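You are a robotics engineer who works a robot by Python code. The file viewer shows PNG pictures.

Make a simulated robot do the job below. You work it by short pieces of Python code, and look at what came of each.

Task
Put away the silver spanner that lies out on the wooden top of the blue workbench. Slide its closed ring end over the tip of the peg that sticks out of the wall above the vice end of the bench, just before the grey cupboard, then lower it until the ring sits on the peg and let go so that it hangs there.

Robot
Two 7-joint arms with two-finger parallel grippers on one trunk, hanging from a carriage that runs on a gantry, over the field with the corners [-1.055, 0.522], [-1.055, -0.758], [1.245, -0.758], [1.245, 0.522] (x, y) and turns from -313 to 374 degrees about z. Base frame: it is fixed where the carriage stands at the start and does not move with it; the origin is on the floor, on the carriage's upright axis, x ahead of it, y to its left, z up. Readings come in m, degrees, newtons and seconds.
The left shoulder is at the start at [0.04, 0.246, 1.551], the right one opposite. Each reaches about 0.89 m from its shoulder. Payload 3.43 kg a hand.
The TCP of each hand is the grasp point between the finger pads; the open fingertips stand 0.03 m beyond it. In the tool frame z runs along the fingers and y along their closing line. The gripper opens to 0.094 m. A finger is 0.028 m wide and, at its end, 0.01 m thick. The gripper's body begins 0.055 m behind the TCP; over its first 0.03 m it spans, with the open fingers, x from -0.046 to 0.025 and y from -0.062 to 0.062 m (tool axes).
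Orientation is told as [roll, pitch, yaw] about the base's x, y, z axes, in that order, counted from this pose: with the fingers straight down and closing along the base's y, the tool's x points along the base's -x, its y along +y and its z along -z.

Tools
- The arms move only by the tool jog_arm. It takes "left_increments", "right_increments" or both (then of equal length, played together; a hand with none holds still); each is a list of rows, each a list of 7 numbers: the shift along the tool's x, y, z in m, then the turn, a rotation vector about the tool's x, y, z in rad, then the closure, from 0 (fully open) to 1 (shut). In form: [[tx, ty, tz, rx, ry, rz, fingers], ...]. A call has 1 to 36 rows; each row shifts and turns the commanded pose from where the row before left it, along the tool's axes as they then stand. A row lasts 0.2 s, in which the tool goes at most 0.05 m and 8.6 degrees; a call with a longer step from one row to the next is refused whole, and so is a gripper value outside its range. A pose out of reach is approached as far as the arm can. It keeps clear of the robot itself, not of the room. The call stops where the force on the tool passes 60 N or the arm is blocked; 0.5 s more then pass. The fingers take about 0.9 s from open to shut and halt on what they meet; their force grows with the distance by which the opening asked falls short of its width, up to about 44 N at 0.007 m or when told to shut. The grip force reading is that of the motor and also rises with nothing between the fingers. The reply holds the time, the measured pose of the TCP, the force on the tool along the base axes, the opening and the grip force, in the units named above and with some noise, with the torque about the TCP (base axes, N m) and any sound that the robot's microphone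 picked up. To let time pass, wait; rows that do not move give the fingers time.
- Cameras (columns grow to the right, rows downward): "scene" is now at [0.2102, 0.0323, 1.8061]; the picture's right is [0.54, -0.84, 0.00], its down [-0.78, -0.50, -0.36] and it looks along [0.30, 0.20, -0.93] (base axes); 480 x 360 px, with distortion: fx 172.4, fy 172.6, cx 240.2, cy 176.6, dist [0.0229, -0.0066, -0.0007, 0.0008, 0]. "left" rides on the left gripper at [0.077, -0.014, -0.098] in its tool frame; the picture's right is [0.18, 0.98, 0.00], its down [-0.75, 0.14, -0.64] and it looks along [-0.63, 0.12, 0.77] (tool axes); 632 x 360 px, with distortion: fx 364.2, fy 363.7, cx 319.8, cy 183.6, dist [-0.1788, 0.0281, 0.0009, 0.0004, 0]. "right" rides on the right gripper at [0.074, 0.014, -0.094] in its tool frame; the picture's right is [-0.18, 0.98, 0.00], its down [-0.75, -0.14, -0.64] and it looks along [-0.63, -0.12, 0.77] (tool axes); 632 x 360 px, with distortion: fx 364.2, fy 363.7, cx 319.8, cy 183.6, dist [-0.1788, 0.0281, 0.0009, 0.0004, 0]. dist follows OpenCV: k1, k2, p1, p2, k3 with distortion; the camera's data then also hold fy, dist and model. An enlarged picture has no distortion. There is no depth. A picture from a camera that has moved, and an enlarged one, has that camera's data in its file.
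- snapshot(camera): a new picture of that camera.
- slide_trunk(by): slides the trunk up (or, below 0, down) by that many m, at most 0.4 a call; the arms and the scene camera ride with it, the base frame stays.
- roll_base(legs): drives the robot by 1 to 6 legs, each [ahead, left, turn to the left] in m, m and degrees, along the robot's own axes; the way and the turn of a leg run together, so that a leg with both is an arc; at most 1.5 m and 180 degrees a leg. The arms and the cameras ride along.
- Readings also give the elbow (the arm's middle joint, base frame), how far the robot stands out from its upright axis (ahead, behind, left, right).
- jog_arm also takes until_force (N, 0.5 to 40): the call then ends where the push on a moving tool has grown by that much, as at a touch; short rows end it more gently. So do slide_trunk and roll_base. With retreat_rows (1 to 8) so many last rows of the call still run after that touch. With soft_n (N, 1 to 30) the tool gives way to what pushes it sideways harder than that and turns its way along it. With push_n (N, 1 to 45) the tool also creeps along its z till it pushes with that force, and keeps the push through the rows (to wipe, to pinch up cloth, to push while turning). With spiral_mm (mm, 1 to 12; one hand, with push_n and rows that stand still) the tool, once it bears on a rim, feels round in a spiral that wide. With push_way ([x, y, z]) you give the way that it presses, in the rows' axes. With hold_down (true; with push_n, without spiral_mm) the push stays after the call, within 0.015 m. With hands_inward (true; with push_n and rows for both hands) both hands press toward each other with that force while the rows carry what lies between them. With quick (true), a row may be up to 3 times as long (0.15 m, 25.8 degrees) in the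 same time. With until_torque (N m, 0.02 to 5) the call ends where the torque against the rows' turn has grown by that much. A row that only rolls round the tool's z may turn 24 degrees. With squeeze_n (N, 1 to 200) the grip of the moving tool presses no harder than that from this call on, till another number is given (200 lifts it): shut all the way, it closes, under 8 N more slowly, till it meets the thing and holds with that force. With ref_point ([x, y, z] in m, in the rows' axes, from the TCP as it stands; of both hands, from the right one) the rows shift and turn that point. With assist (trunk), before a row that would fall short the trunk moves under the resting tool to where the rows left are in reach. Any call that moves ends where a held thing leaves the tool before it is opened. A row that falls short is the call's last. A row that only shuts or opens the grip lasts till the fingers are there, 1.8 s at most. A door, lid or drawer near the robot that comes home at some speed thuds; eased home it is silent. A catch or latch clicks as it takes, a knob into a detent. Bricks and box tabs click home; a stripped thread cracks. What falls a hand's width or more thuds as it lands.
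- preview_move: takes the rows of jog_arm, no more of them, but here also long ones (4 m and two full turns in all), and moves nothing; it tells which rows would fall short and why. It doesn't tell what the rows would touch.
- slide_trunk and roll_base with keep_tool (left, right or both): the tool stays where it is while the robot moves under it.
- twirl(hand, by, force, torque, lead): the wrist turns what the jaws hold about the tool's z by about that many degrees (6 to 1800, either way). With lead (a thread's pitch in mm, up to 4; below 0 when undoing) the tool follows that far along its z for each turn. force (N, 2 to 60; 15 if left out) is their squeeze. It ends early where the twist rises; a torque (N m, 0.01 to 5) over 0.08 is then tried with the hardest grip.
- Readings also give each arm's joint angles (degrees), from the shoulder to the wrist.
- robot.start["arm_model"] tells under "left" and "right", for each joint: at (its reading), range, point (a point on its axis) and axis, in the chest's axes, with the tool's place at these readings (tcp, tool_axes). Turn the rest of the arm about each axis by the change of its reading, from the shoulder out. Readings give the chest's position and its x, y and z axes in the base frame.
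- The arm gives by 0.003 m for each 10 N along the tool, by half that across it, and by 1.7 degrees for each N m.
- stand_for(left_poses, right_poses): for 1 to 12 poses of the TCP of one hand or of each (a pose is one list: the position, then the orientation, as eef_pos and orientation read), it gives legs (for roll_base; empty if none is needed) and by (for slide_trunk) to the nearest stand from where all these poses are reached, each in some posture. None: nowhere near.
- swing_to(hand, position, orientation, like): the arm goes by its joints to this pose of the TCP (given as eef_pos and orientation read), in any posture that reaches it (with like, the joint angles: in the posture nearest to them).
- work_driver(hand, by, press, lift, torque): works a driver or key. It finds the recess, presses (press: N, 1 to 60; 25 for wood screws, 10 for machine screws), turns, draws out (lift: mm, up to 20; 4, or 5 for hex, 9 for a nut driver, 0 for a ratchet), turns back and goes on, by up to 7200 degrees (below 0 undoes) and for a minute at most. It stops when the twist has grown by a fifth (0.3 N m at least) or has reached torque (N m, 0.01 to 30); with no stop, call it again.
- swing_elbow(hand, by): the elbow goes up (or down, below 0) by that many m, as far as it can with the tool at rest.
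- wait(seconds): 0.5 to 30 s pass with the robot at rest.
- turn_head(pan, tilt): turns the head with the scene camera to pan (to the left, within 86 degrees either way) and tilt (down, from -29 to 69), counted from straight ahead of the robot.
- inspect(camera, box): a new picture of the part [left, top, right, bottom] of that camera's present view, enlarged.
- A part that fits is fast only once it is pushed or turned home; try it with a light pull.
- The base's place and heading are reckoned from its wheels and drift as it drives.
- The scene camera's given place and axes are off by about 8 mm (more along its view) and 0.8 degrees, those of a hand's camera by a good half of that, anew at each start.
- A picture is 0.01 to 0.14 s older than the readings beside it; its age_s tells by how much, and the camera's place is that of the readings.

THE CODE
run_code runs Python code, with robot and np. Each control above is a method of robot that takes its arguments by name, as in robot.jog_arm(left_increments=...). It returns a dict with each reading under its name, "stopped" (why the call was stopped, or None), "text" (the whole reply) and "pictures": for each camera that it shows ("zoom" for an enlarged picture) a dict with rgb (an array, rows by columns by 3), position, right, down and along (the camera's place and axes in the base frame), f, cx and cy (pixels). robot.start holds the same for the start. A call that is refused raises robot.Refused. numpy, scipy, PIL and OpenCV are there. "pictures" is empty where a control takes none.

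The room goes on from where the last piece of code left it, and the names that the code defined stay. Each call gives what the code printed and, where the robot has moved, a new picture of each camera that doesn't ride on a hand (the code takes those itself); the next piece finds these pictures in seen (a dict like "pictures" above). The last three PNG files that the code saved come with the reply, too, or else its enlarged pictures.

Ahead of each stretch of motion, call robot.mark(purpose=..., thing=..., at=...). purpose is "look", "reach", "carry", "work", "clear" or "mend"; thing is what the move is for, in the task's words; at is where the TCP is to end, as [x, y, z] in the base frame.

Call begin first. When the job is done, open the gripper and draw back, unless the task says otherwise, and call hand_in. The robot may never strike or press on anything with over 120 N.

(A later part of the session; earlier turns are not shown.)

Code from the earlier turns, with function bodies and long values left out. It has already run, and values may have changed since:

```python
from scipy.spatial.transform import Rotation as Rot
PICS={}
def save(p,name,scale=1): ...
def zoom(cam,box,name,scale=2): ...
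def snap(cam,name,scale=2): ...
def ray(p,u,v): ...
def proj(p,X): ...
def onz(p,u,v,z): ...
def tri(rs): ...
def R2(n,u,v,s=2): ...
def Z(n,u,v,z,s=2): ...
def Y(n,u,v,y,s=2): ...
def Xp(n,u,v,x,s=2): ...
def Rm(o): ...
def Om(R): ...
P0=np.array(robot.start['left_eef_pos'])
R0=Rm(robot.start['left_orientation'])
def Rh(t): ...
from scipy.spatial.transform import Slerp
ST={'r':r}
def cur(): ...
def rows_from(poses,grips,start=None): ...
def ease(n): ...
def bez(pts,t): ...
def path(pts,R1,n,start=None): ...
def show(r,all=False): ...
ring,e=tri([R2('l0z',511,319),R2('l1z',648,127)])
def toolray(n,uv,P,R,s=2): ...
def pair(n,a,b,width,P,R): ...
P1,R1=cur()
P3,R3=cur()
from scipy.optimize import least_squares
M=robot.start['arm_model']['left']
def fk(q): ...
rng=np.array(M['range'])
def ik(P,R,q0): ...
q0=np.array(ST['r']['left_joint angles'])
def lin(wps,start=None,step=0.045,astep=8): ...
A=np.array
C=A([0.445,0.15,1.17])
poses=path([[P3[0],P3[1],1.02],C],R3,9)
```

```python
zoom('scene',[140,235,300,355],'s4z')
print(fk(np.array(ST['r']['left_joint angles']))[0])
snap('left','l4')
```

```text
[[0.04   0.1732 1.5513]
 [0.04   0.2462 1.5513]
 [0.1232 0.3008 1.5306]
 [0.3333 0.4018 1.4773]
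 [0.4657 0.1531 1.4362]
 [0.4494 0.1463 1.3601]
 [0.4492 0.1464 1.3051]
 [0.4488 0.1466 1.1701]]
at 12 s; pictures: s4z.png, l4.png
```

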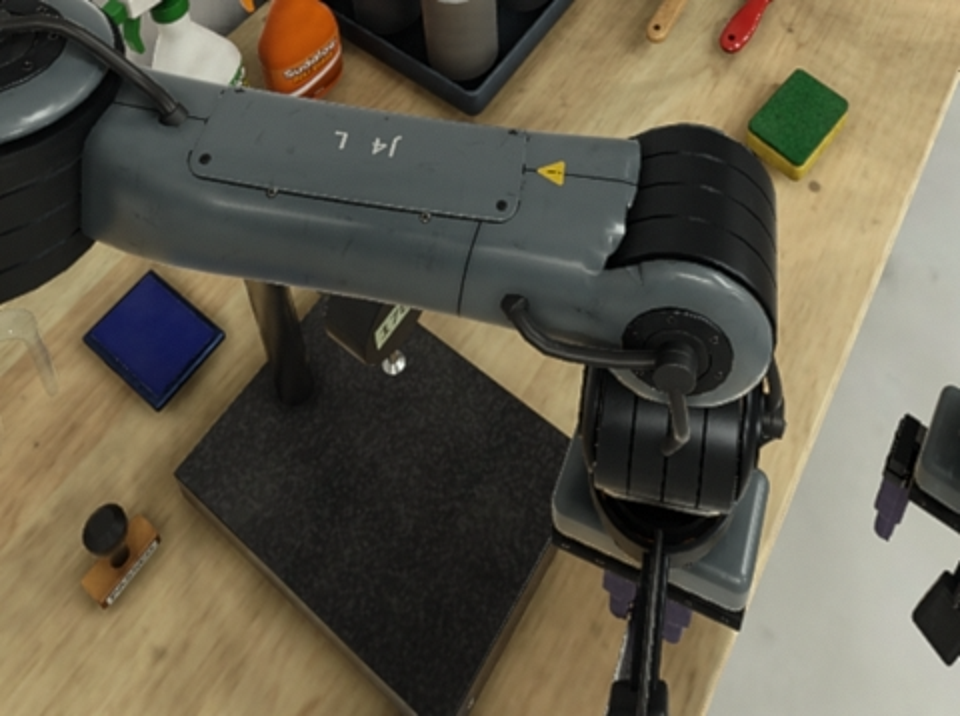

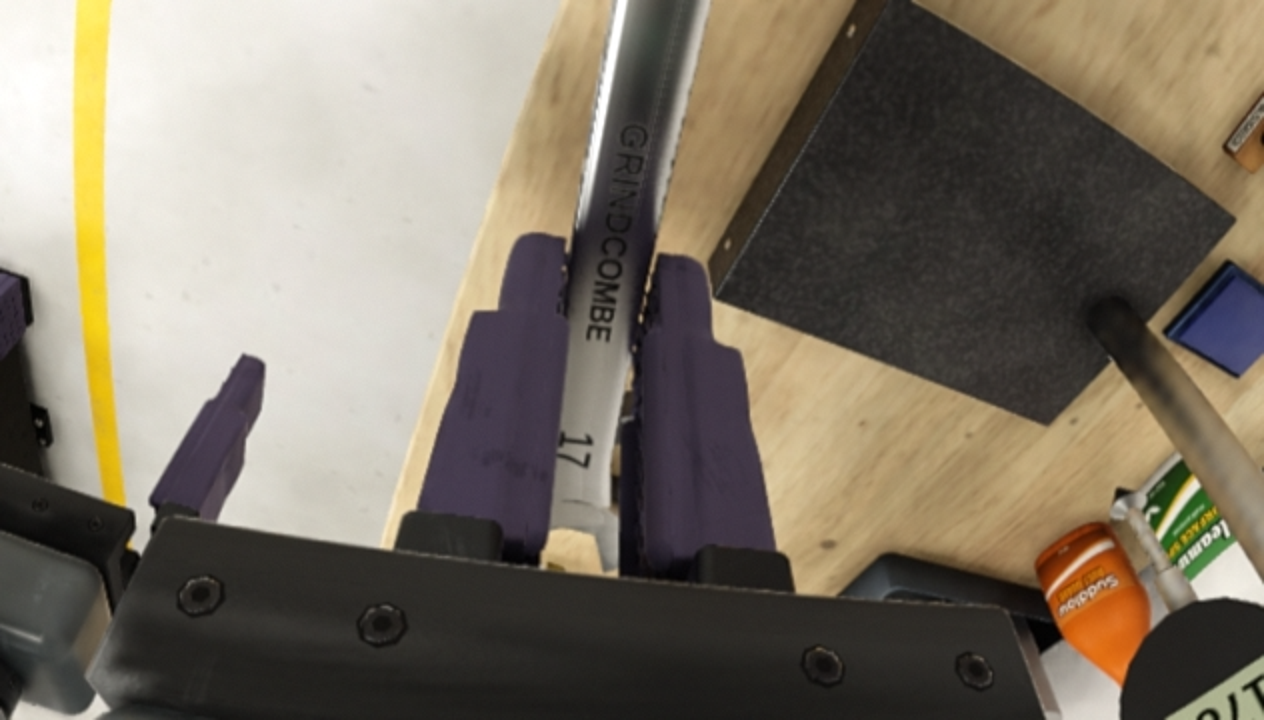

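```python
robot.mark(purpose='carry',thing='the silver spanner',at=[1.547,0.135,1.169])
show(robot.roll_base(legs=[[1.1,-0.015,0]]),all=True)
robot.mark(purpose='look',thing='the peg in the wall',at=[float(v) for v in cur()[0]])
show(robot.turn_head(pan=60,tilt=36))
p=snap('scene','s5',3)
c=proj(p,[1.6,0.8,1.37])[0];print(c)
zoom('scene',[c[0]-36,c[1]-27,c[0]+36,c[1]+27],'s5z')
```

```text
t: 17.6
left_eef_pos: [1.5485, 0.1447, 1.1695]
left_orientation: [0.0, 0.3, 13.4]
left_wrist_force: [-0.1, -0.5, -0.6]
left_wrist_torque: [0.0, 0.03, 0.01]
left_opening: 0.0172
left_grasp_force: 44.2
left_joint angles: [76.0, 32.5, -91.6, 99.7, -83.0, -13.1, 169.2]
left_elbow: [1.4293, 0.399, 1.4802]
right_eef_pos: [1.6878, -0.0018, 1.0925]
right_orientation: [0.0, 0.0, 0.7]
right_wrist_force: [1.0, -0.1, -0.8]
right_wrist_torque: [-0.03, -0.04, 0.03]
right_opening: 0.0938
right_grasp_force: 0.0
right_joint angles: [36.4, -14.8, -19.2, 52.2, -0.3, -91.2, 24.4]
right_elbow: [1.3627, -0.156, 1.3076]
trunk travel left (down, up): [-0.704, 0.077]
robot x, y, heading: [1.0998, -0.0051, 0.4]
stands out: [0.637, 0.094, 0.469, 0.316]
chest position: [1.1032, -0.0081, 1.5505]
chest axes: [[0.9999, 0.0125, -0.0002], [-0.0125, 0.9999, -0.0001], [0.0002, 0.0001, 1.0]]
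head pan, tilt: [33.0, 30.1]
t: 18.9
left_eef_pos: [1.549, 0.1449, 1.1697]
left_orientation: [0.0, 0.3, 13.4]
left_wrist_force: [-0.3, -0.2, -1.3]
left_wrist_torque: [0.0, 0.04, 0.0]
left_opening: 0.0172
left_grasp_force: 44.1
left_joint angles: [76.0, 32.5, -91.6, 99.7, -83.0, -13.0, 169.2]
left_elbow: [1.4293, 0.399, 1.4802]
trunk travel left (down, up): [-0.704, 0.077]
robot x, y, heading: [1.1001, -0.0051, 0.4]
chest position: [1.1035, -0.008, 1.5505]
[221.589  164.2585]
at 19 s; pictures: scene, s5.png, s5z.png
```

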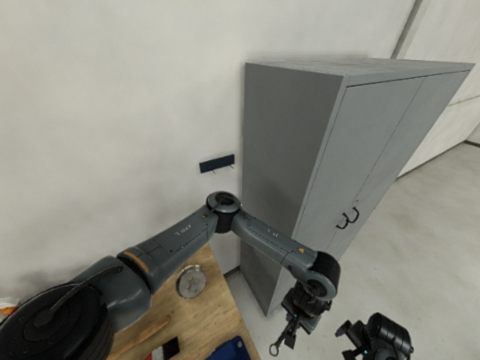

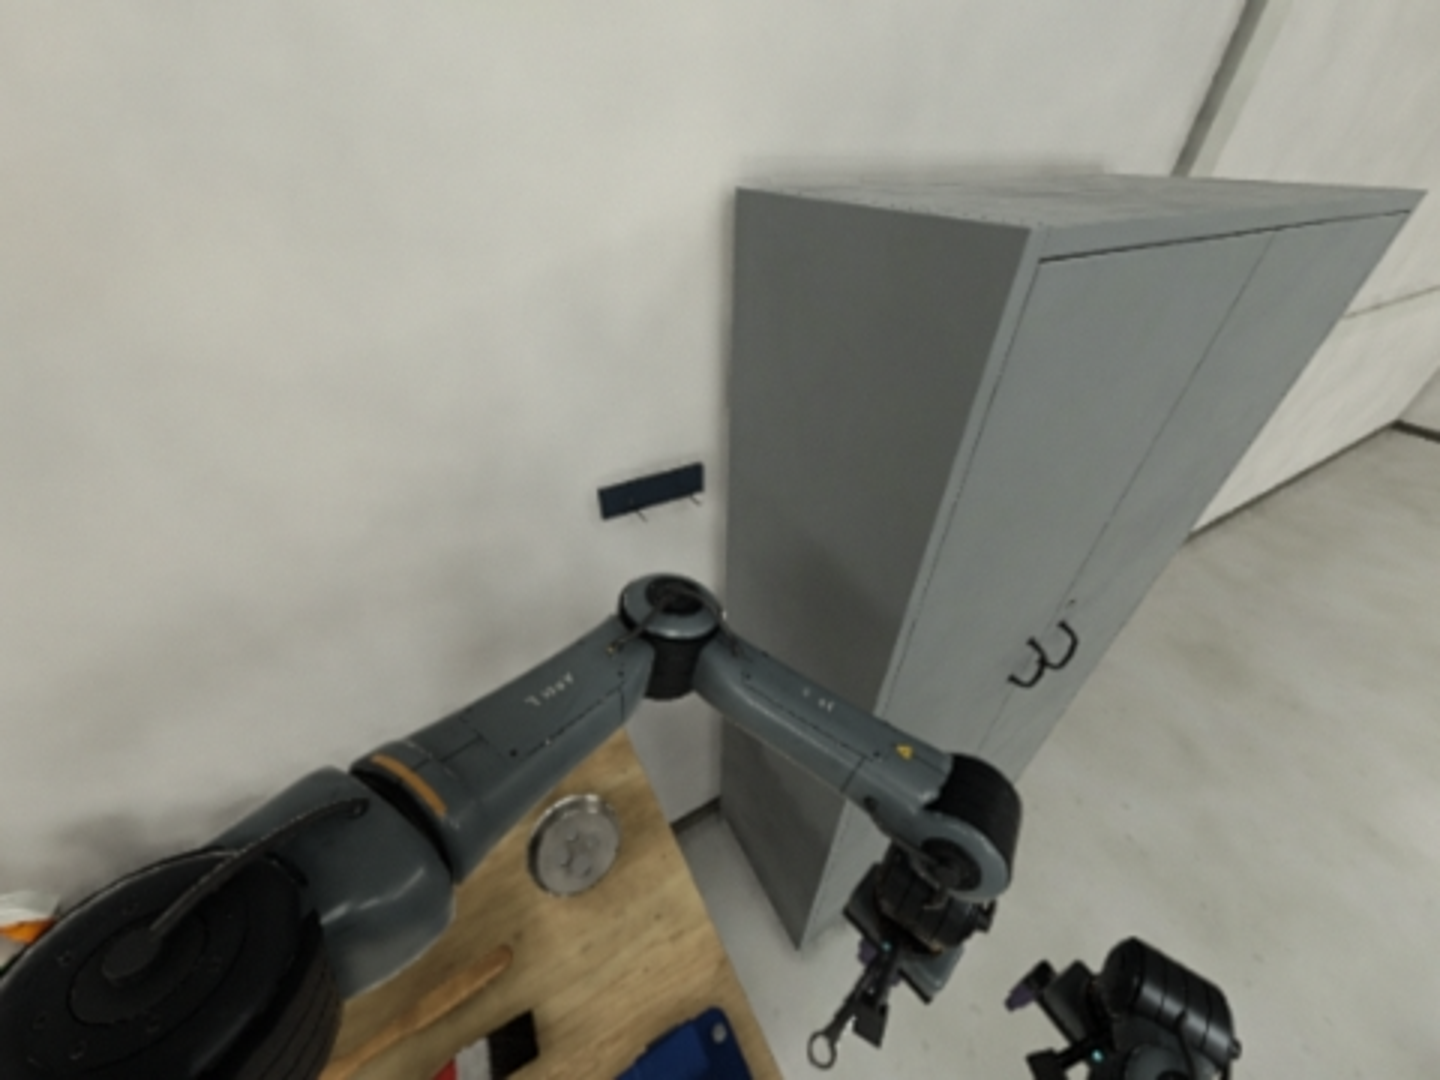

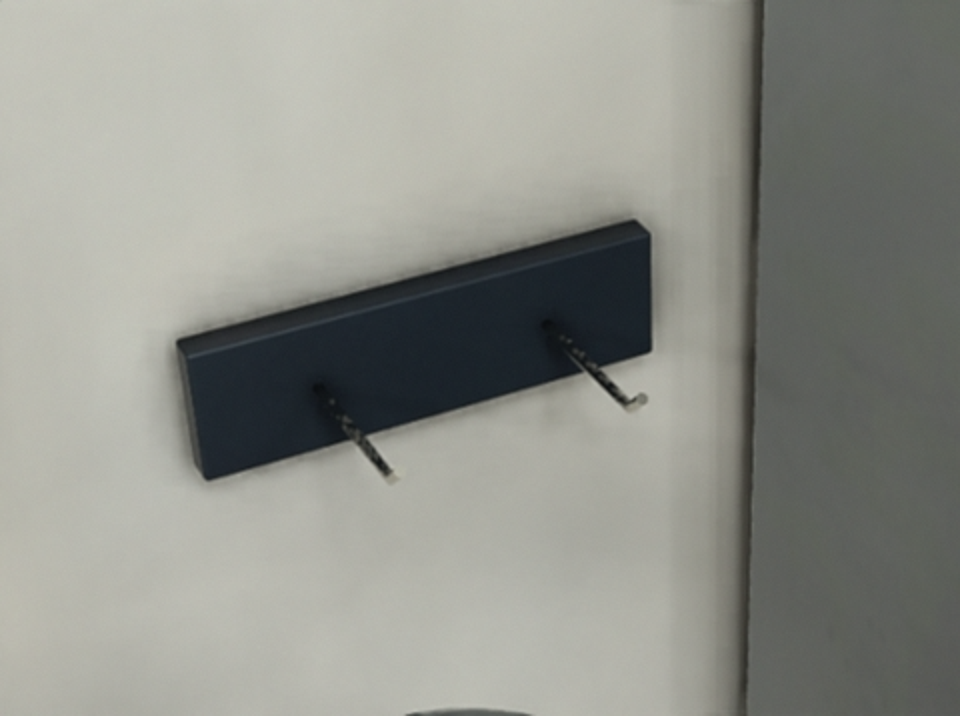

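```python
zoom('scene',[198,150,240,181],'s5z2')
zoom('scene',[262,318,318,360],'s5z3')
feat={'TLf':((306,358),(189,357)),'BLf':((304,556),(207,480)),'TRf':((647,190),(651,234)),'BRf':((637,370),(651,351)),'TLb':((271,348),(177,341)),'b1':((403,411),(320,388)),'k1':((626,452),(391,478)),'t1':((659,423),(402,473)),'b2':((573,323),(549,326)),'k2':((786,359),(630,406)),'t2':((820,331),(641,399))}
PEG={}
for k,(a,b) in feat.items():
    PEG[k],e=tri([R2('s1z3',*a),R2('s5z',*b)]);print(k,PEG[k],e[0])
P5,R5=cur();RING=A([0.0895,0,0.0255])
print(proj(PICS['s5z3'],P5+R5@A([0.0895,0,0.0195]))*2,PICS['s5z3']['f'],PICS['s5z3']['position'])
```

```text
TLf [1.4919 0.8277 1.3938] 0.004993983848783016
BLf [1.491  0.8273 1.3367] 0.004458603461903839
TRf [1.6897 0.8274 1.3941] 0.005389576044012493
BRf [1.6882 0.8272 1.3378] 0.005416338206170853
TLb [1.4911 0.8389 1.3951] 0.004907927159586592
b1 [1.5404 0.8246 1.3661] 0.004734202808934029
k1 [1.5401 0.7506 1.3677] 0.004442693893512163
t1 [1.5408 0.7403 1.377 ] 0.005317388580035797
b2 [1.64   0.8242 1.3659] 0.005238113679644672
k2 [1.6402 0.7517 1.3675] 0.004905680841765941
t2 [1.6393 0.7404 1.3779] 0.005248610205287113
[[288.0637 539.4767]] 1497.0 [1.3089 0.0782 1.852 ]
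at 19 s; pictures: s5z2.png, s5z3.png
```

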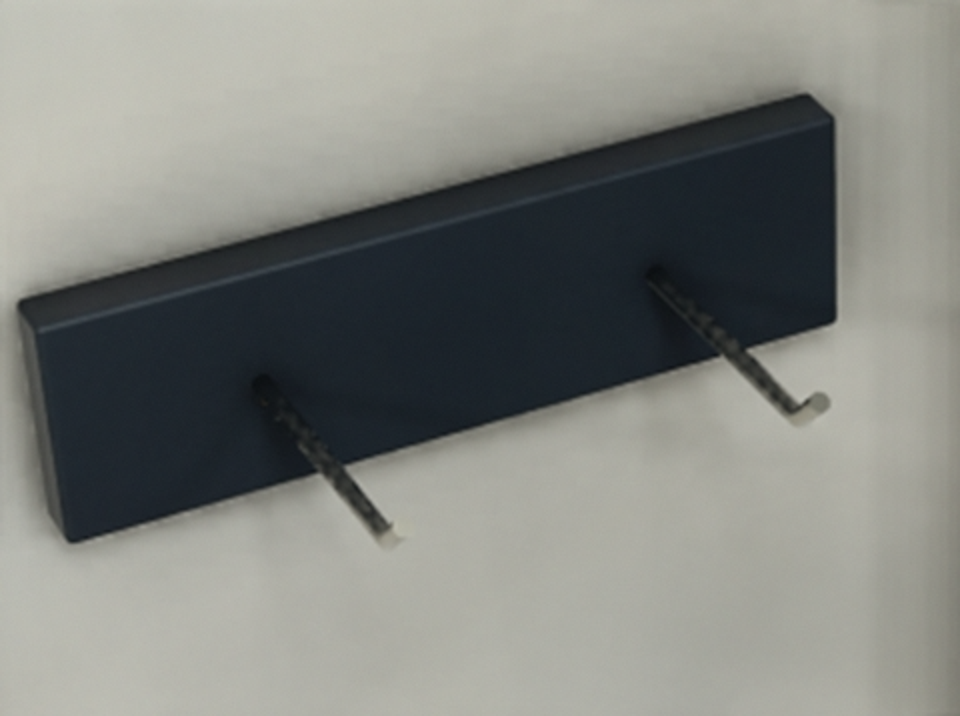

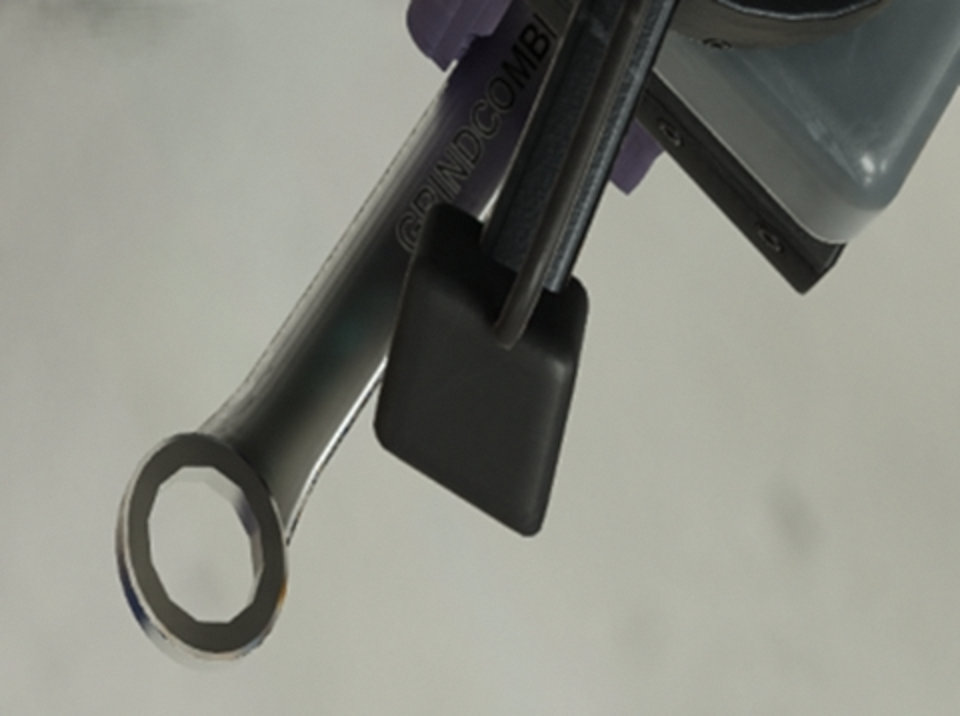

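```python
print('cupboard corner',tri([R2('s1',945,252,3),R2('s5',1031,229,3)]),tri([R2('s1',781,247,3),R2('s5',736,187,3)]))
r=ST['r'];qa=np.array(r['left_joint angles'])
CP=np.array(r['chest position']);CA=np.array(r['chest axes']).T
def fkw(q):
    p,T=fk(q);return (p-[0,0,1.5513])@CA.T+CP,CA@T
def ikw(P,R,q): return ik(CA.T@(P-CP)+[0,0,1.5513],CA.T@R,q)
tip=A([1.555,0.735,1.377])
Rv=Rh(5);V1=tip+A([-0.06,-0.10,0.115])-Rv@RING
qb,e,el=ikw(V1,Rv,A([35,-5,40,105,55,-10,135.]));print(V1,qb,e,el)
for t,s in [(30,0.01),(30,0),(15,-0.01)]:
    print(ikw(tip+A([0,-s,s])-Rh(t)@RING,Rh(t),qb))
qm=(qa+qb)/2+A([-25,5,15,50,10,0,0])
ts=ease(24)
qs=[bez([qa,qm,qb],t) for t in ts]
for q in qs[::2]+[qs[-1]]:
    p,T=fkw(q);print(q.round(0),p[3].round(2),p[4].round(2),p[-1].round(2),(p[-1]+T@[0.105,0,0.025]).round(2),(p[-1]+T@[-0.11,0,0.025]).round(2),T[:,2].round(2))
```

```text
cupboard corner (array([1.7701, 0.3856, 1.8039]), [0.005467286960602488, 0.005467286960602305]) (array([1.7521, 0.8307, 1.8131]), [0.002968252312351571, 0.002968252312351152])
[1.495  0.6018 1.4051] [ 29. -15.  32. 115.  58.  -3. 130.] 0.0 [0.22 0.17 1.27]
(array([ 46.,  -7.,  45.,  92.,  67., -15., 130.]), np.float64(0.0), array([0.3 , 0.23, 1.33]))
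(array([ 46.,  -6.,  46.,  90.,  65., -15., 132.]), np.float64(0.0), array([0.3 , 0.23, 1.33]))
(array([ 37.,  -4.,  46.,  84.,  52.,  -5., 147.]), np.float64(0.0), array([0.26, 0.24, 1.29]))
[ 74.  32. -89. 102. -80. -13. 168.] [1.43 0.39 1.47] [1.56 0.14 1.44] [1.54 0.11 1.18] [1.44 0.09 1.15] [1.65 0.13 1.15] [ 0.01 -0.1  -1.  ]
[ 69.  30. -81. 107. -72. -12. 166.] [1.43 0.38 1.45] [1.53 0.12 1.46] [1.52 0.01 1.21] [ 1.42 -0.01  1.19] [1.63 0.01 1.19] [ 0.02 -0.38 -0.92]
[ 63.  27. -70. 114. -60. -12. 163.] [1.42 0.37 1.42] [1.5  0.1  1.48] [ 1.5  -0.09  1.3 ] [ 1.39 -0.11  1.28] [ 1.61 -0.11  1.28] [ 0.03 -0.71 -0.7 ]
[ 56.  23. -57. 121. -46. -11. 160.] [1.42 0.35 1.38] [1.48 0.11 1.51] [ 1.47 -0.15  1.44] [ 1.37 -0.18  1.42] [ 1.58 -0.17  1.44] [ 0.05 -0.95 -0.3 ]
[ 49.  19. -43. 127. -31. -10. 156.] [1.4  0.33 1.35] [1.46 0.13 1.54] [ 1.47 -0.13  1.6 ] [ 1.37 -0.17  1.59] [ 1.58 -0.14  1.62] [ 0.1  -0.97  0.21]
[ 43.  14. -29. 131. -15.  -9. 152.] [1.39 0.31 1.32] [1.45 0.16 1.56] [ 1.49 -0.04  1.74] [ 1.4  -0.09  1.75] [ 1.6  -0.02  1.76] [ 0.2  -0.73  0.65]
[ 38.   9. -16. 133.   0.  -7. 147.] [1.37 0.28 1.3 ] [1.45 0.2  1.56] [1.52 0.12 1.81] [1.43 0.06 1.84] [1.62 0.17 1.82] [ 0.3  -0.3   0.91]
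[ 34.   3.  -3. 132.  15.  -6. 143.] [1.35 0.26 1.29] [1.45 0.24 1.55] [1.54 0.29 1.8 ] [1.47 0.23 1.86] [1.62 0.36 1.78] [0.34 0.19 0.92]
[ 31.  -2.   8. 129.  28.  -5. 139.] [1.34 0.23 1.28] [1.46 0.28 1.53] [1.54 0.43 1.73] [1.5  0.39 1.82] [1.61 0.51 1.68] [0.32 0.59 0.74]
[ 30.  -7.  18. 125.  40.  -4. 136.] [1.33 0.21 1.27] [1.48 0.3  1.5 ] [1.53 0.53 1.63] [1.51 0.51 1.73] [1.58 0.6  1.54] [0.24 0.86 0.46]
[ 29. -11.  25. 121.  49.  -4. 133.] [1.33 0.19 1.27] [1.49 0.32 1.47] [1.52 0.58 1.52] [1.5  0.59 1.63] [1.54 0.63 1.42] [0.13 0.97 0.19]
[ 29. -14.  30. 116.  56.  -3. 131.] [1.33 0.17 1.27] [1.5  0.33 1.44] [1.5  0.6  1.44] [1.5  0.63 1.54] [1.51 0.62 1.33] [ 0.04  1.   -0.02]
[ 29. -15.  32. 115.  58.  -3. 130.] [1.33 0.17 1.27] [1.5  0.33 1.43] [1.5  0.6  1.41] [1.5  0.63 1.51] [1.5  0.62 1.3 ] [ 0.01  1.   -0.09]
at 19 s; pictures: none, as the robot has not moved
```

```python
def rbez(Rs,t):
    Rs=list(Rs)
    while len(Rs)>1: Rs=[Slerp([0,1],Rot.from_matrix([a,b]))(min(t,1)).as_matrix() for a,b in zip(Rs[:-1],Rs[1:])]
    return Rs[0]
tail=[(tip+A([0,-0.02,0.02])-Rh(30)@RING,Rh(30)),(tip+A([0,0.05,-0.015])-Rh(0)@RING,Rh(0)),(tip+A([0,-0.08,-0.015])-Rh(0)@RING,Rh(0))]
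ps=[(bez([P5,V1],t),rbez([R5,Rv],t)) for t in ease(22)]
pv=robot.preview_move(left_increments=rows_from(ps+tail,[1]*25));print(pv)
N=14
def cost(x,wp):
    Q=np.vstack([qa,x.reshape(N-1,7),qb]);F=[fkw(q) for q in Q]
    out=[np.diff(Q,axis=0).ravel()*0.02]
    tc=A([f[0][-1] for f in F]);out.append(np.diff(tc,axis=0).ravel()*wp)
    out.append(np.concatenate([Rot.from_matrix(a[1].T@b[1]).as_rotvec() for a,b in zip(F[:-1],F[1:])])*2)
    out.append(np.maximum(0,tc[:,0]-1.6)*50);out.append(np.maximum(0,1.17-tc[:,2])*50)
    return np.concatenate(out)
qmid=A([25,0,0,85,-10,-60,90.])
x0=np.vstack([np.linspace(qa,qmid,8)[1:],np.linspace(qmid,qb,8)[1:-1]]).ravel()
s=least_squares(cost,x0,args=(15,),bounds=(np.tile(rng[:,0]+1,N-1),np.tile(rng[:,1]-1,N-1)),max_nfev=25)
QQ=np.vstack([qa,s.x.reshape(N-1,7),qb])
for q in QQ:
    p,T=fkw(q);print(q.round(0),p[3].round(2),p[-1].round(2),T[:,2].round(2),T[:,0].round(2))
```

```text
{'stopped': None, 'text': 'left hand would fall short: row 11, 12, 13, 14, 15, 16, 17, 18, 19, 20, 21, 22, 23, 24, 25 (row 11: joint 3, 5 at its end (1 is at the shoulder); short by 0.032 m and 8.0 degrees; another posture of the arm reaches the last pose; with assist the robot looks for a place from which the rows are in reach)', 'left hand would fall short': 'row 11, 12, 13, 14, 15, 16, 17, 18, 19, 20, 21, 22, 23, 24, 25 (row 11: joint 3, 5 at its end (1 is at the shoulder); short by 0.032 m and 8.0 degrees; another posture of the arm reaches the last pose; with assist the robot looks for a place from which the rows are in reach)', 'pictures': {}}
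[ 76.  32. -92. 100. -83. -13. 169.] [1.43 0.4  1.48] [1.55 0.14 1.17] [-0.  0. -1.] [-0.97 -0.23  0.  ]
[ 62.  44. -72. 107. -80. -20. 168.] [1.37 0.46 1.43] [1.56 0.17 1.18] [ 0.12 -0.17 -0.98] [-0.91 -0.4  -0.05]
[ 45.  52. -53. 113. -74. -25. 166.] [1.31 0.49 1.4 ] [1.57 0.2  1.19] [ 0.28 -0.28 -0.92] [-0.82 -0.57 -0.08]
[ 26.  56. -33. 118. -64. -28. 164.] [1.25 0.51 1.38] [1.58 0.23 1.21] [ 0.45 -0.33 -0.83] [-0.68 -0.73 -0.08]
[  7.  57. -15. 122. -53. -30. 161.] [1.19 0.52 1.36] [1.58 0.26 1.22] [ 0.6  -0.33 -0.73] [-0.52 -0.85 -0.05]
[-10.  52.   0. 125. -40. -32. 157.] [1.13 0.5  1.34] [1.58 0.29 1.24] [ 0.75 -0.28 -0.6 ] [-0.33 -0.94  0.02]
[-20.  42.  10. 127. -28. -31. 152.] [1.08 0.47 1.31] [1.58 0.33 1.26] [ 0.87 -0.19 -0.45] [-0.14 -0.98  0.14]
[-25.  32.  15. 128. -15. -28. 146.] [1.04 0.42 1.28] [1.58 0.36 1.28] [ 0.95 -0.05 -0.29] [ 0.04 -0.96  0.27]
[-26.  21.  16. 129.  -4. -25. 142.] [1.03 0.37 1.26] [1.57 0.4  1.3 ] [ 0.98  0.13 -0.15] [ 0.18 -0.89  0.42]
[-24.  11.  17. 129.   7. -21. 139.] [1.03 0.31 1.24] [1.56 0.43 1.32] [ 0.94  0.34 -0.02] [ 0.29 -0.77  0.57]
[-18.   2.  17. 128.  18. -18. 136.] [1.06 0.26 1.22] [1.55 0.47 1.33] [0.84 0.54 0.07] [ 0.34 -0.61  0.72]
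[-10.  -6.  18. 126.  28. -15. 134.] [1.11 0.21 1.21] [1.54 0.5  1.35] [0.67 0.73 0.11] [ 0.33 -0.43  0.84]
[  1. -12.  21. 124.  39. -11. 132.] [1.18 0.18 1.22] [1.53 0.54 1.37] [0.46 0.88 0.1 ] [ 0.27 -0.25  0.93]
[ 14. -15.  26. 120.  49.  -7. 131.] [1.25 0.17 1.24] [1.51 0.57 1.39] [0.23 0.97 0.03] [ 0.15 -0.07  0.99]
[ 29. -15.  32. 115.  58.  -3. 130.] [1.33 0.17 1.27] [1.5  0.6  1.41] [ 0.01  1.   -0.09] [-0.    0.09  1.  ]
at 19 s; pictures: scene
```

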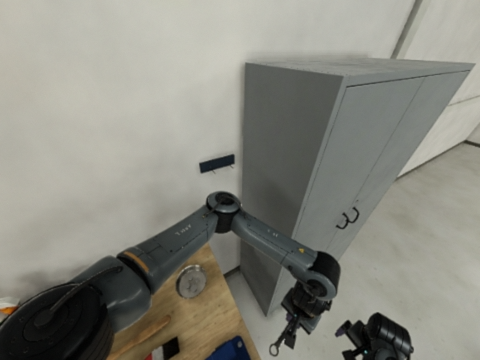

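```python
from scipy.spatial.transform import RotationSpline
Rs=[R5]+[fkw(q)[1] for q in QQ[1:-1]]+[Rv]
rs=RotationSpline(np.linspace(0,1,15),Rot.from_matrix(Rs))
def prof(n):
    v=np.ones(n);v[:3]=[0.3,0.6,0.85];v[-3:]=[0.85,0.6,0.3];return np.minimum(np.cumsum(v)/v.sum(),1)
cands={}
for bx in [1.63,1.70]:
    ps=[(bez([P5,[bx,0.37,1.27],V1],t),rs(t).as_matrix()) for t in prof(30)]
    rows=rows_from(ps,[1]*30);cands[bx]=rows
    print(bx,max(np.degrees(np.linalg.norm(w[3:6])) for w in rows),max((p+R@A([sx,0,0.025]))[0] for p,R in ps for sx in (-0.115,0.105)))
    print(robot.preview_move(left_increments=rows_from(ps+tail,[1]*33))['text'])
```

```text
1.63 9.146566874140648 1.6689662705219381
every row is in reach
1.7 9.146566874140648 1.6873671086827304
every row is in reach
at 19 s; pictures: scene
```

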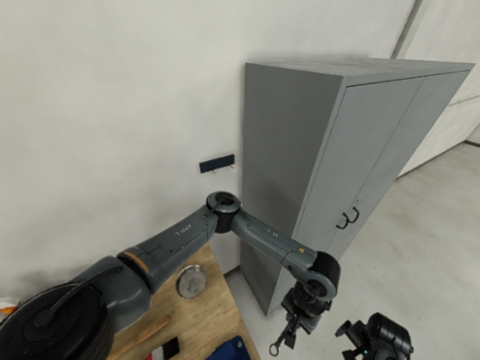

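```python
tt=np.linspace(0,1,200);RR=rs(tt);ang=np.r_[0,np.cumsum((RR[:-1].inv()*RR[1:]).magnitude())];print(np.degrees(ang[-1]))
n=30
T=np.interp(prof(n)*ang[-1],ang,tt)
ps=[(bez([P5,[1.68,0.37,1.27],V1],t),rs(t).as_matrix()) for t in T]
rows=rows_from(ps,[1]*n);mx=max(np.degrees(np.linalg.norm(w[3:6])) for w in rows)
pv=robot.preview_move(left_increments=rows_from(ps+tail,[1]*(n+3)))['text'];print(mx,pv)
if mx<8.5 and pv.startswith('every'):
    robot.mark(purpose='carry',thing='the silver spanner',at=[float(v) for v in V1])
    show(robot.jog_arm(left_increments=rows))
    P6,R6=cur()
    snap('left','l6');zoom('scene',[175,130,265,198],'s6z')
```

```text
235.76336414689834
8.573466978026664 every row is in reach
at 19 s; pictures: scene
```

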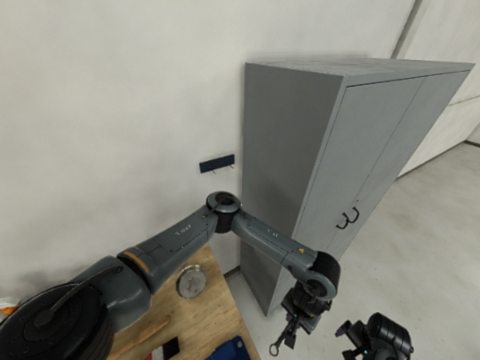

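```python
n=32
T=np.interp(prof(n)*ang[-1],ang,tt)
ps=[(bez([P5,[1.68,0.37,1.27],V1],t),rs(t).as_matrix()) for t in T]
rows=rows_from(ps,[1]*n);mx=max(np.degrees(np.linalg.norm(w[3:6])) for w in rows)
pv=robot.preview_move(left_increments=rows_from(ps+tail,[1]*(n+3)))['text'];print(mx,pv)
if mx<8.5 and pv.startswith('every'):
    robot.mark(purpose='carry',thing='the silver spanner',at=[float(v) for v in V1])
    show(robot.jog_arm(left_increments=rows))
    P6,R6=cur()
    snap('scene','s6',3);snap('left','l6');zoom('scene',[175,130,265,198],'s6z')
```

```text
7.992232578626477 every row is in reach
t: 25.6
left_eef_pos: [1.4949, 0.5993, 1.4051]
left_orientation: [3.1, 85.2, -87.0]
left_wrist_force: [-0.4, -0.7, -1.2]
left_wrist_torque: [-0.05, 0.0, -0.04]
left_opening: 0.0172
left_grasp_force: 44.2
left_joint angles: [22.1, -1.1, 18.0, 112.6, 75.8, -9.8, 136.2]
left_elbow: [1.2949, 0.2434, 1.2495]
left joints allow a turn about the tool's z of: [310.0, -40.0]
trunk travel left (down, up): [-0.704, 0.077]
robot x, y, heading: [1.1001, -0.0051, 0.4]
chest position: [1.1036, -0.0081, 1.5503]
at 26 s; pictures: scene, s6.png, l6.png, s6z.png
```

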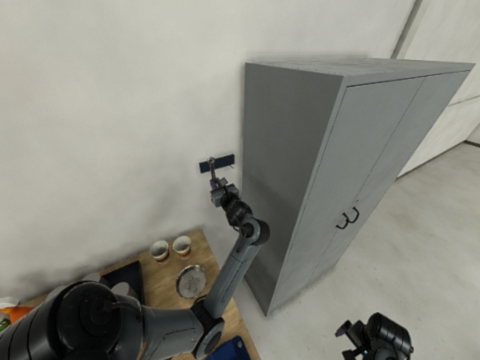

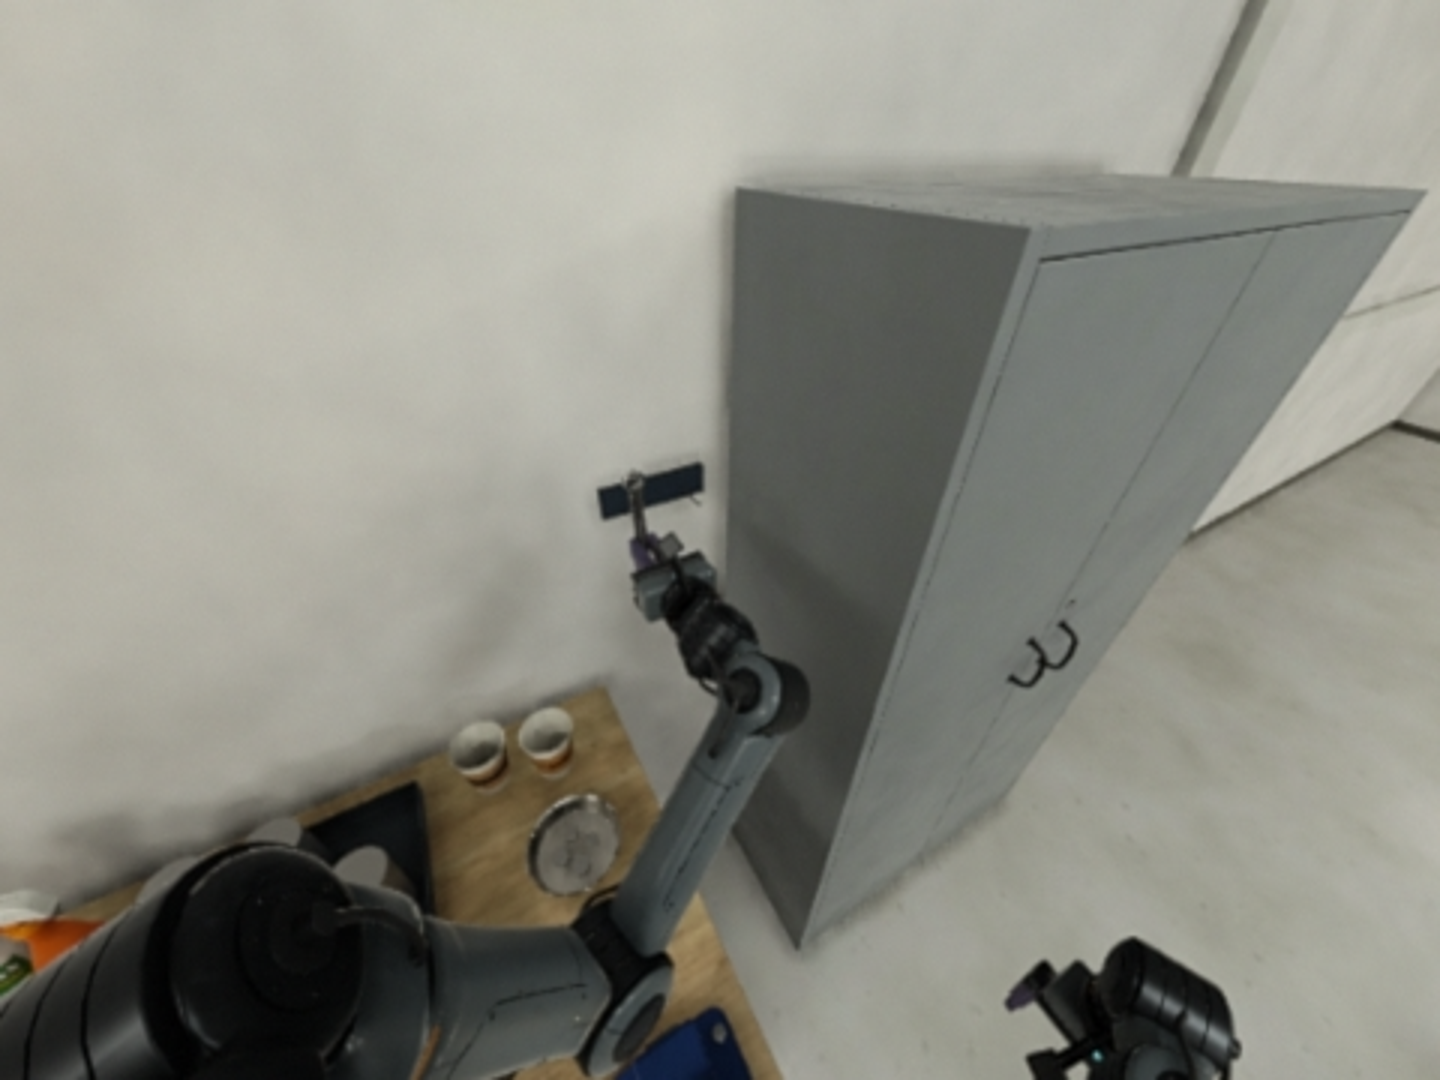

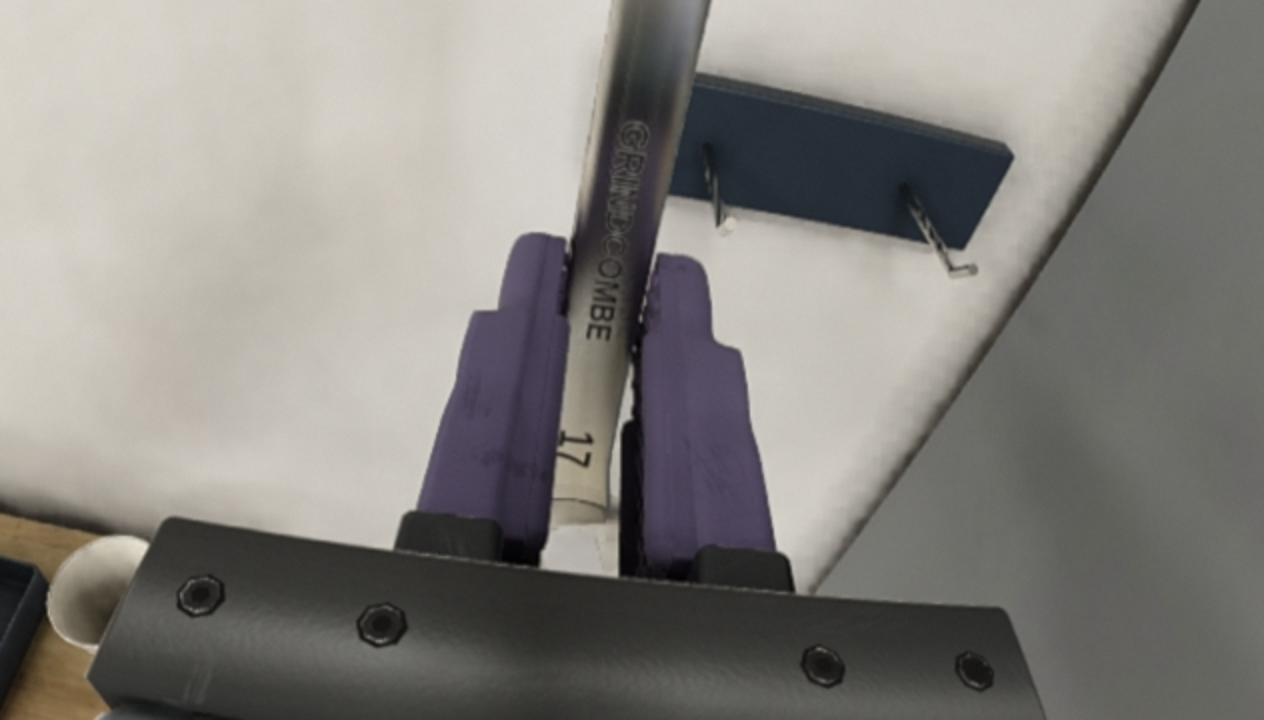

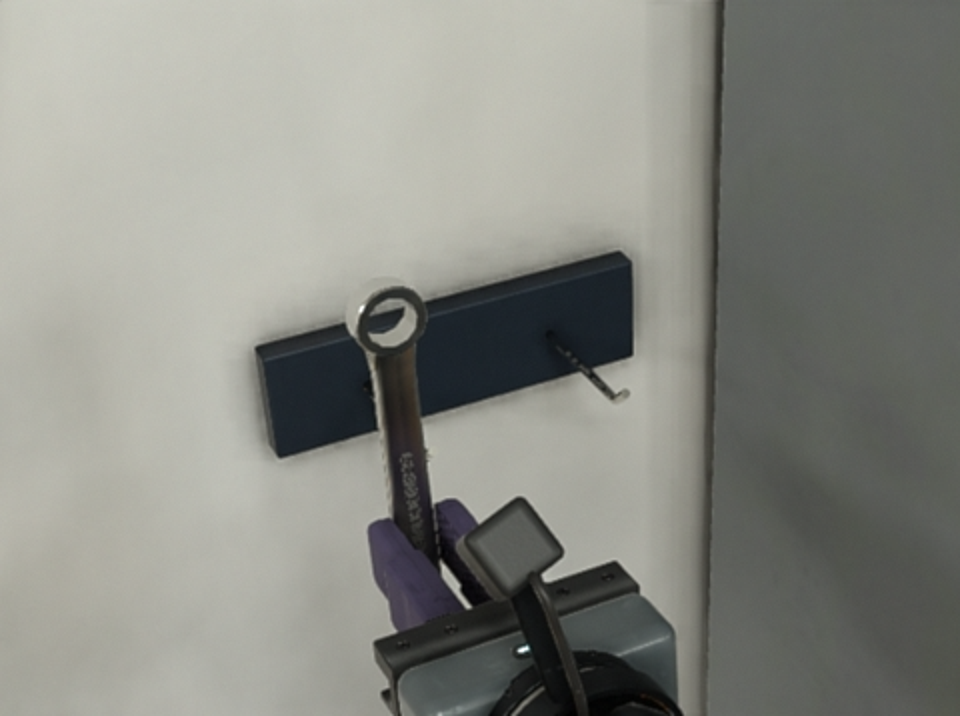

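```python
zoom('left',[320,25,530,150],'l6z');zoom('left',[305,62,415,124],'l6z2');zoom('scene',[196,148,242,183],'s6z2')
print(proj(PICS['s6z2'],P6+R6@A([0.0895,0,0.0195]))*2+0.5,PICS['s6z2']['f'])
for k in ['l6','l6z','l6z2']:
    p=PICS[k];print(R6.T@(p['position']-P6),R6.T@p['along'],R6.T@p['right'])
```

```text
[[360.0977 350.8494]] 1770.4
[ 0.0753 -0.0161 -0.0981] [-0.6313  0.1168  0.7667] [0.1843 0.9829 0.0021]
[ 0.0753 -0.0161 -0.0981] [-0.6313  0.1168  0.7667] [0.1843 0.9829 0.0021]
[ 0.0753 -0.0161 -0.0981] [-0.6313  0.1168  0.7667] [0.1843 0.9829 0.0021]
at 26 s; pictures: l6z.png, l6z2.png, s6z2.png
```

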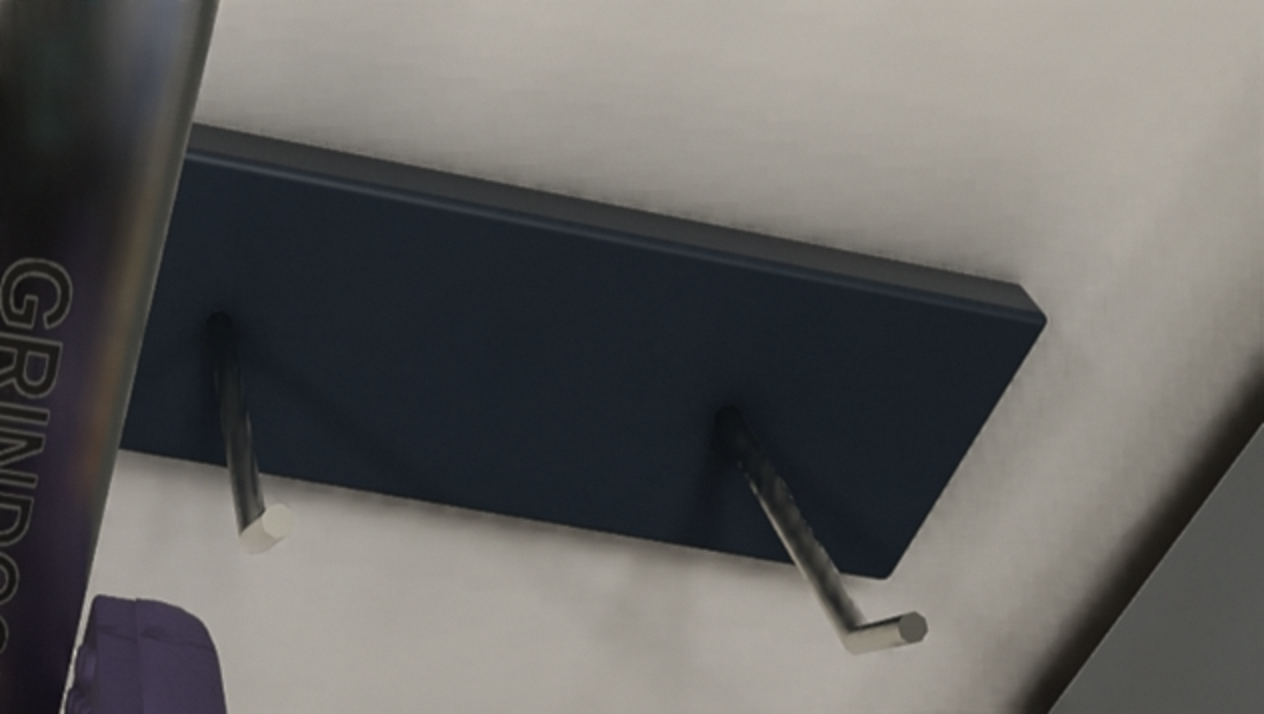

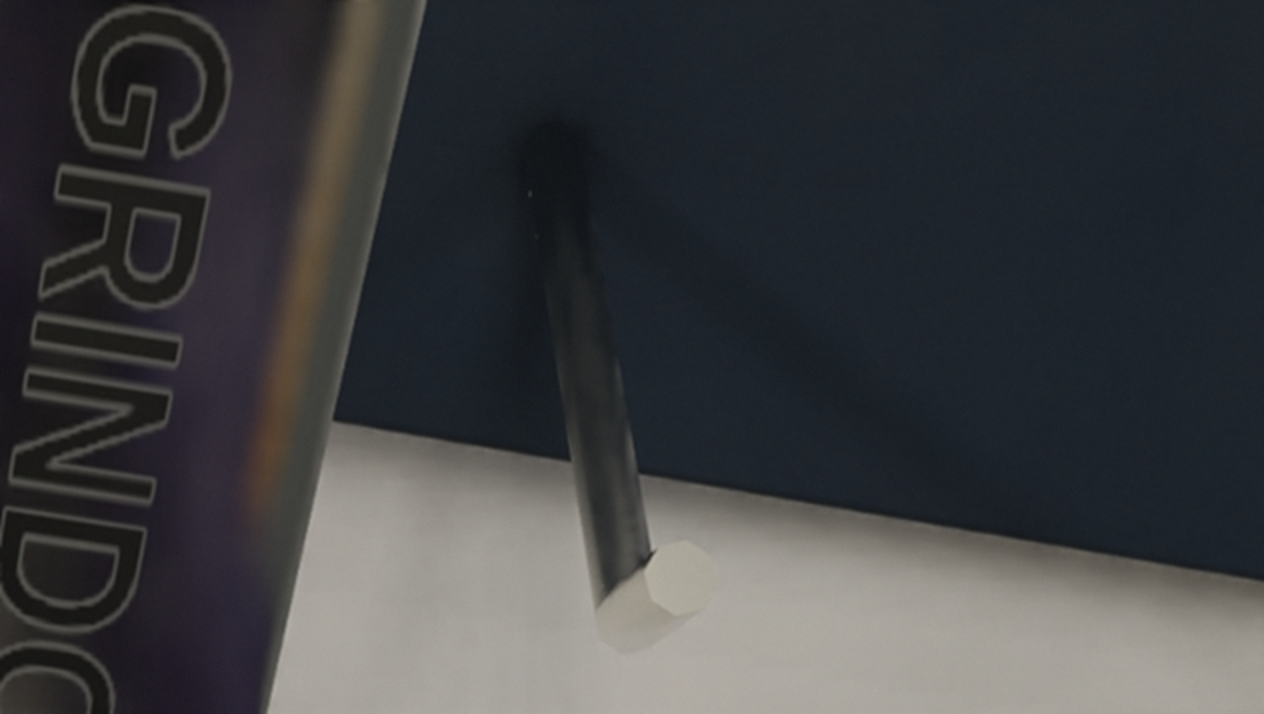

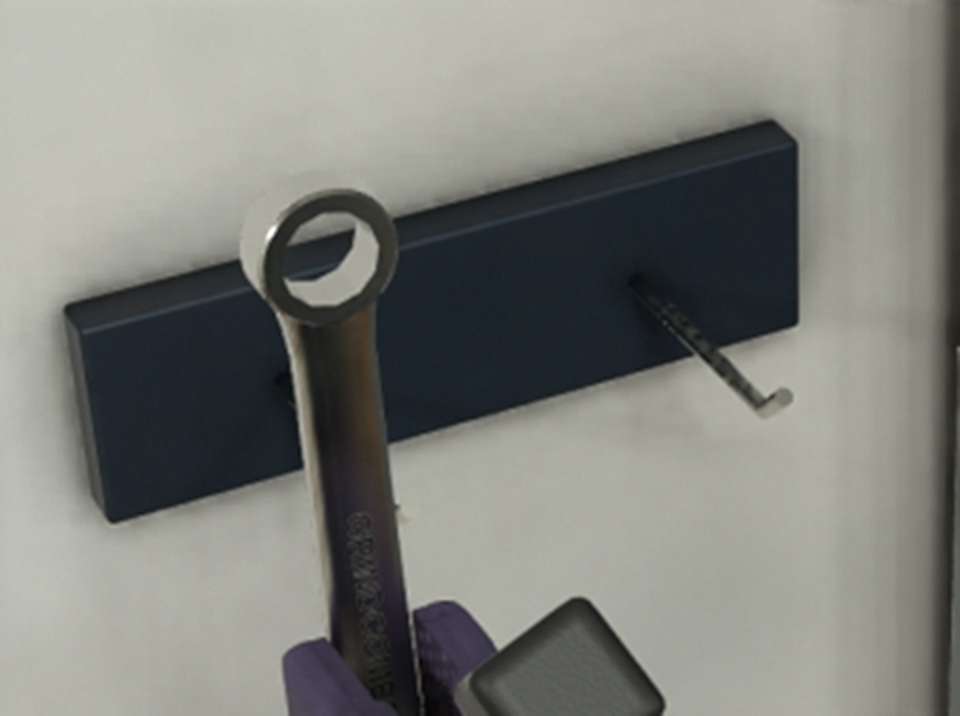

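```python
obs6={'b1':(219,324),'k1':(256,537),'t1':(277,522),'b2':(728,419),'k2':(856,640),'t2':(913,628),'TRf':(1047,319),'BRf':(888,578)}
# rack model: origin at base of peg 1
def model(x):
    o=x[:3];yw=x[3];L,dz,ty,tz,hh=x[4:9];sp=x[9] if len(x)>9 else 0.1
    Rz=Rot.from_euler('z',yw).as_matrix()
    m={'b1':[0,0,0],'k1':[0,-L,dz],'t1':[0,-L-ty,dz+tz],'b2':[sp,0,0],'k2':[sp,-L,dz],'t2':[sp,-L-ty,dz+tz],'TRf':[1.495*sp,0,hh],'BRf':[1.495*sp,0,-hh],'TLf':[-.495*sp,0,hh],'BLf':[-.495*sp,0,-hh]}
    return {k:o+Rz@A(v) for k,v in m.items()}
def res(x):
    m=model(x);out=[]
    for k,uv in obs6.items(): out+=list(proj(PICS['l6z'],m[k])[0]*2+0.5-uv)
    out+=list((x[4:9]-[0.075,0.001,0.0105,0.010,0.029])*1500)
    return out
s=least_squares(res,[1.55,0.82,1.36,0,0.075,0,0.01,0.01,0.03],x_scale=0.01);print(s.x,np.round(s.fun,1));m6=model(s.x);print(m6)
for k,P_,R_ in [('l0',P0,R0),('l1',P1,R1),('l3',P3,R3),('l6',P6,R6)]: print(k,R_.T@(PICS[k]['position']-P_),R_.T@PICS[k]['along'])
print('dia',70/2/PICS['l6z2']['f']*((m6['t1']-PICS['l6']['position'])@PICS['l6']['along']))
```

```text
[1.5343 0.8173 1.3355 0.0126 0.0744 0.0032 0.0107 0.0103 0.0291] [-0.1 -1.1 -1.4  1.8  2.2  0.1 -1.7 -4.   0.4 -1.3 -1.1  0.1  2.   2.8
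 -0.5  1.5 -1.   3.3  0.3  0.4  0.2]
{'b1': array([1.5343, 0.8173, 1.3355]), 'k1': array([1.5352, 0.7429, 1.3387]), 't1': array([1.5354, 0.7322, 1.349 ]), 'b2': array([1.6343, 0.8185, 1.3355]), 'k2': array([1.6352, 0.7442, 1.3387]), 't2': array([1.6354, 0.7335, 1.349 ]), 'TRf': array([1.6838, 0.8192, 1.3647]), 'BRf': array([1.6838, 0.8192, 1.3064]), 'TLf': array([1.4848, 0.8166, 1.3647]), 'BLf': array([1.4848, 0.8166, 1.3064])}
l0 [ 0.0786 -0.0161 -0.0974] [-0.6319  0.1188  0.7659]
l1 [ 0.0781 -0.0142 -0.0973] [-0.6307  0.1175  0.7672]
l3 [ 0.0763 -0.0152 -0.0965] [-0.6332  0.1205  0.7645]
l6 [ 0.0753 -0.0161 -0.0981] [-0.6313  0.1168  0.7667]
dia 0.004664741453169863
at 26 s; pictures: none, as the robot has not moved
```

```python
rr=robot.snapshot(camera='left');print(rr['text'][:600])
tip=m6['t1']+A([0.0075,0,0])
R7c=Rh(6);V2=tip+A([-0.028,-0.05,0.068])-R7c@RING
if 'left_eef_pos' in rr: ST['r']=rr
robot.mark(purpose='carry',thing='the silver spanner',at=[float(v) for v in V2])
show(robot.jog_arm(left_increments=rows_from(path([V2],R7c,6),[1]*6)))
P7,R7=cur()
```

```text
taken
t: 27.3
left_eef_pos: [1.5139, 0.6485, 1.3305]
left_orientation: [-2.3, 84.2, -92.2]
left_wrist_force: [-0.8, 0.5, -1.6]
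left_wrist_torque: [-0.02, -0.01, 0.0]
left_opening: 0.0172
left_grasp_force: 43.5
left_joint angles: [21.5, -1.0, 26.9, 98.6, 65.5, -8.2, 150.3]
left_elbow: [1.2916, 0.2481, 1.2477]
left joints allow a turn about the tool's z of: [330.0, -30.0]
trunk travel left (down, up): [-0.704, 0.077]
robot x, y, heading: [1.1001, -0.0051, 0.4]
chest position: [1.1035, -0.0081, 1.5508]
at 27 s; pictures: scene
```

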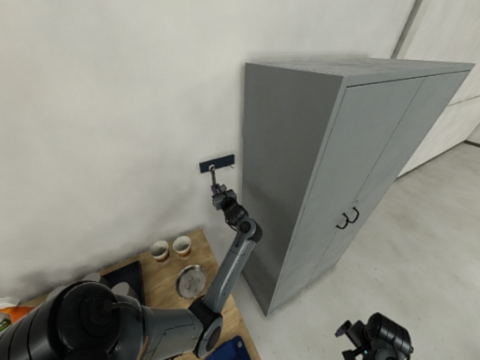

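```python
rr=robot.snapshot(camera='left');print(rr['text'][:300])
snap('left','l7');zoom('left',[320,0,590,150],'l7z');zoom('scene',[192,148,238,183],'s7z')
print(R7.T@(PICS['l7']['position']-P7),R7.T@PICS['l7']['along'])
print({k:proj(PICS['l7z'],v)[0]*2 for k,v in m6.items()})
print(proj(PICS['s7z'],P7+R7@A([0.0895,0,0.0195]))*2+0.5,PICS['s7z']['f'])
```

```text
taken
[ 0.0759 -0.0154 -0.0993] [-0.631   0.1168  0.7669]
{'b1': array([160.4738, 128.0279]), 'k1': array([202.2297, 296.819 ]), 't1': array([232.0181, 255.358 ]), 'b2': array([686.5591, 232.5701]), 'k2': array([867.7394, 419.3347]), 't2': array([948.2631, 390.2858]), 'TRf': array([1036.7977,  117.9487]), 'BRf': array([836.5911, 419.6991]), 'TLf': array([ -99.6017, -128.5191]), 'BLf': array([-137.0647,  241.0302])}
[[471.7932 515.2943]] 1770.4
at 27 s; pictures: l7.png, l7z.png, s7z.png
```

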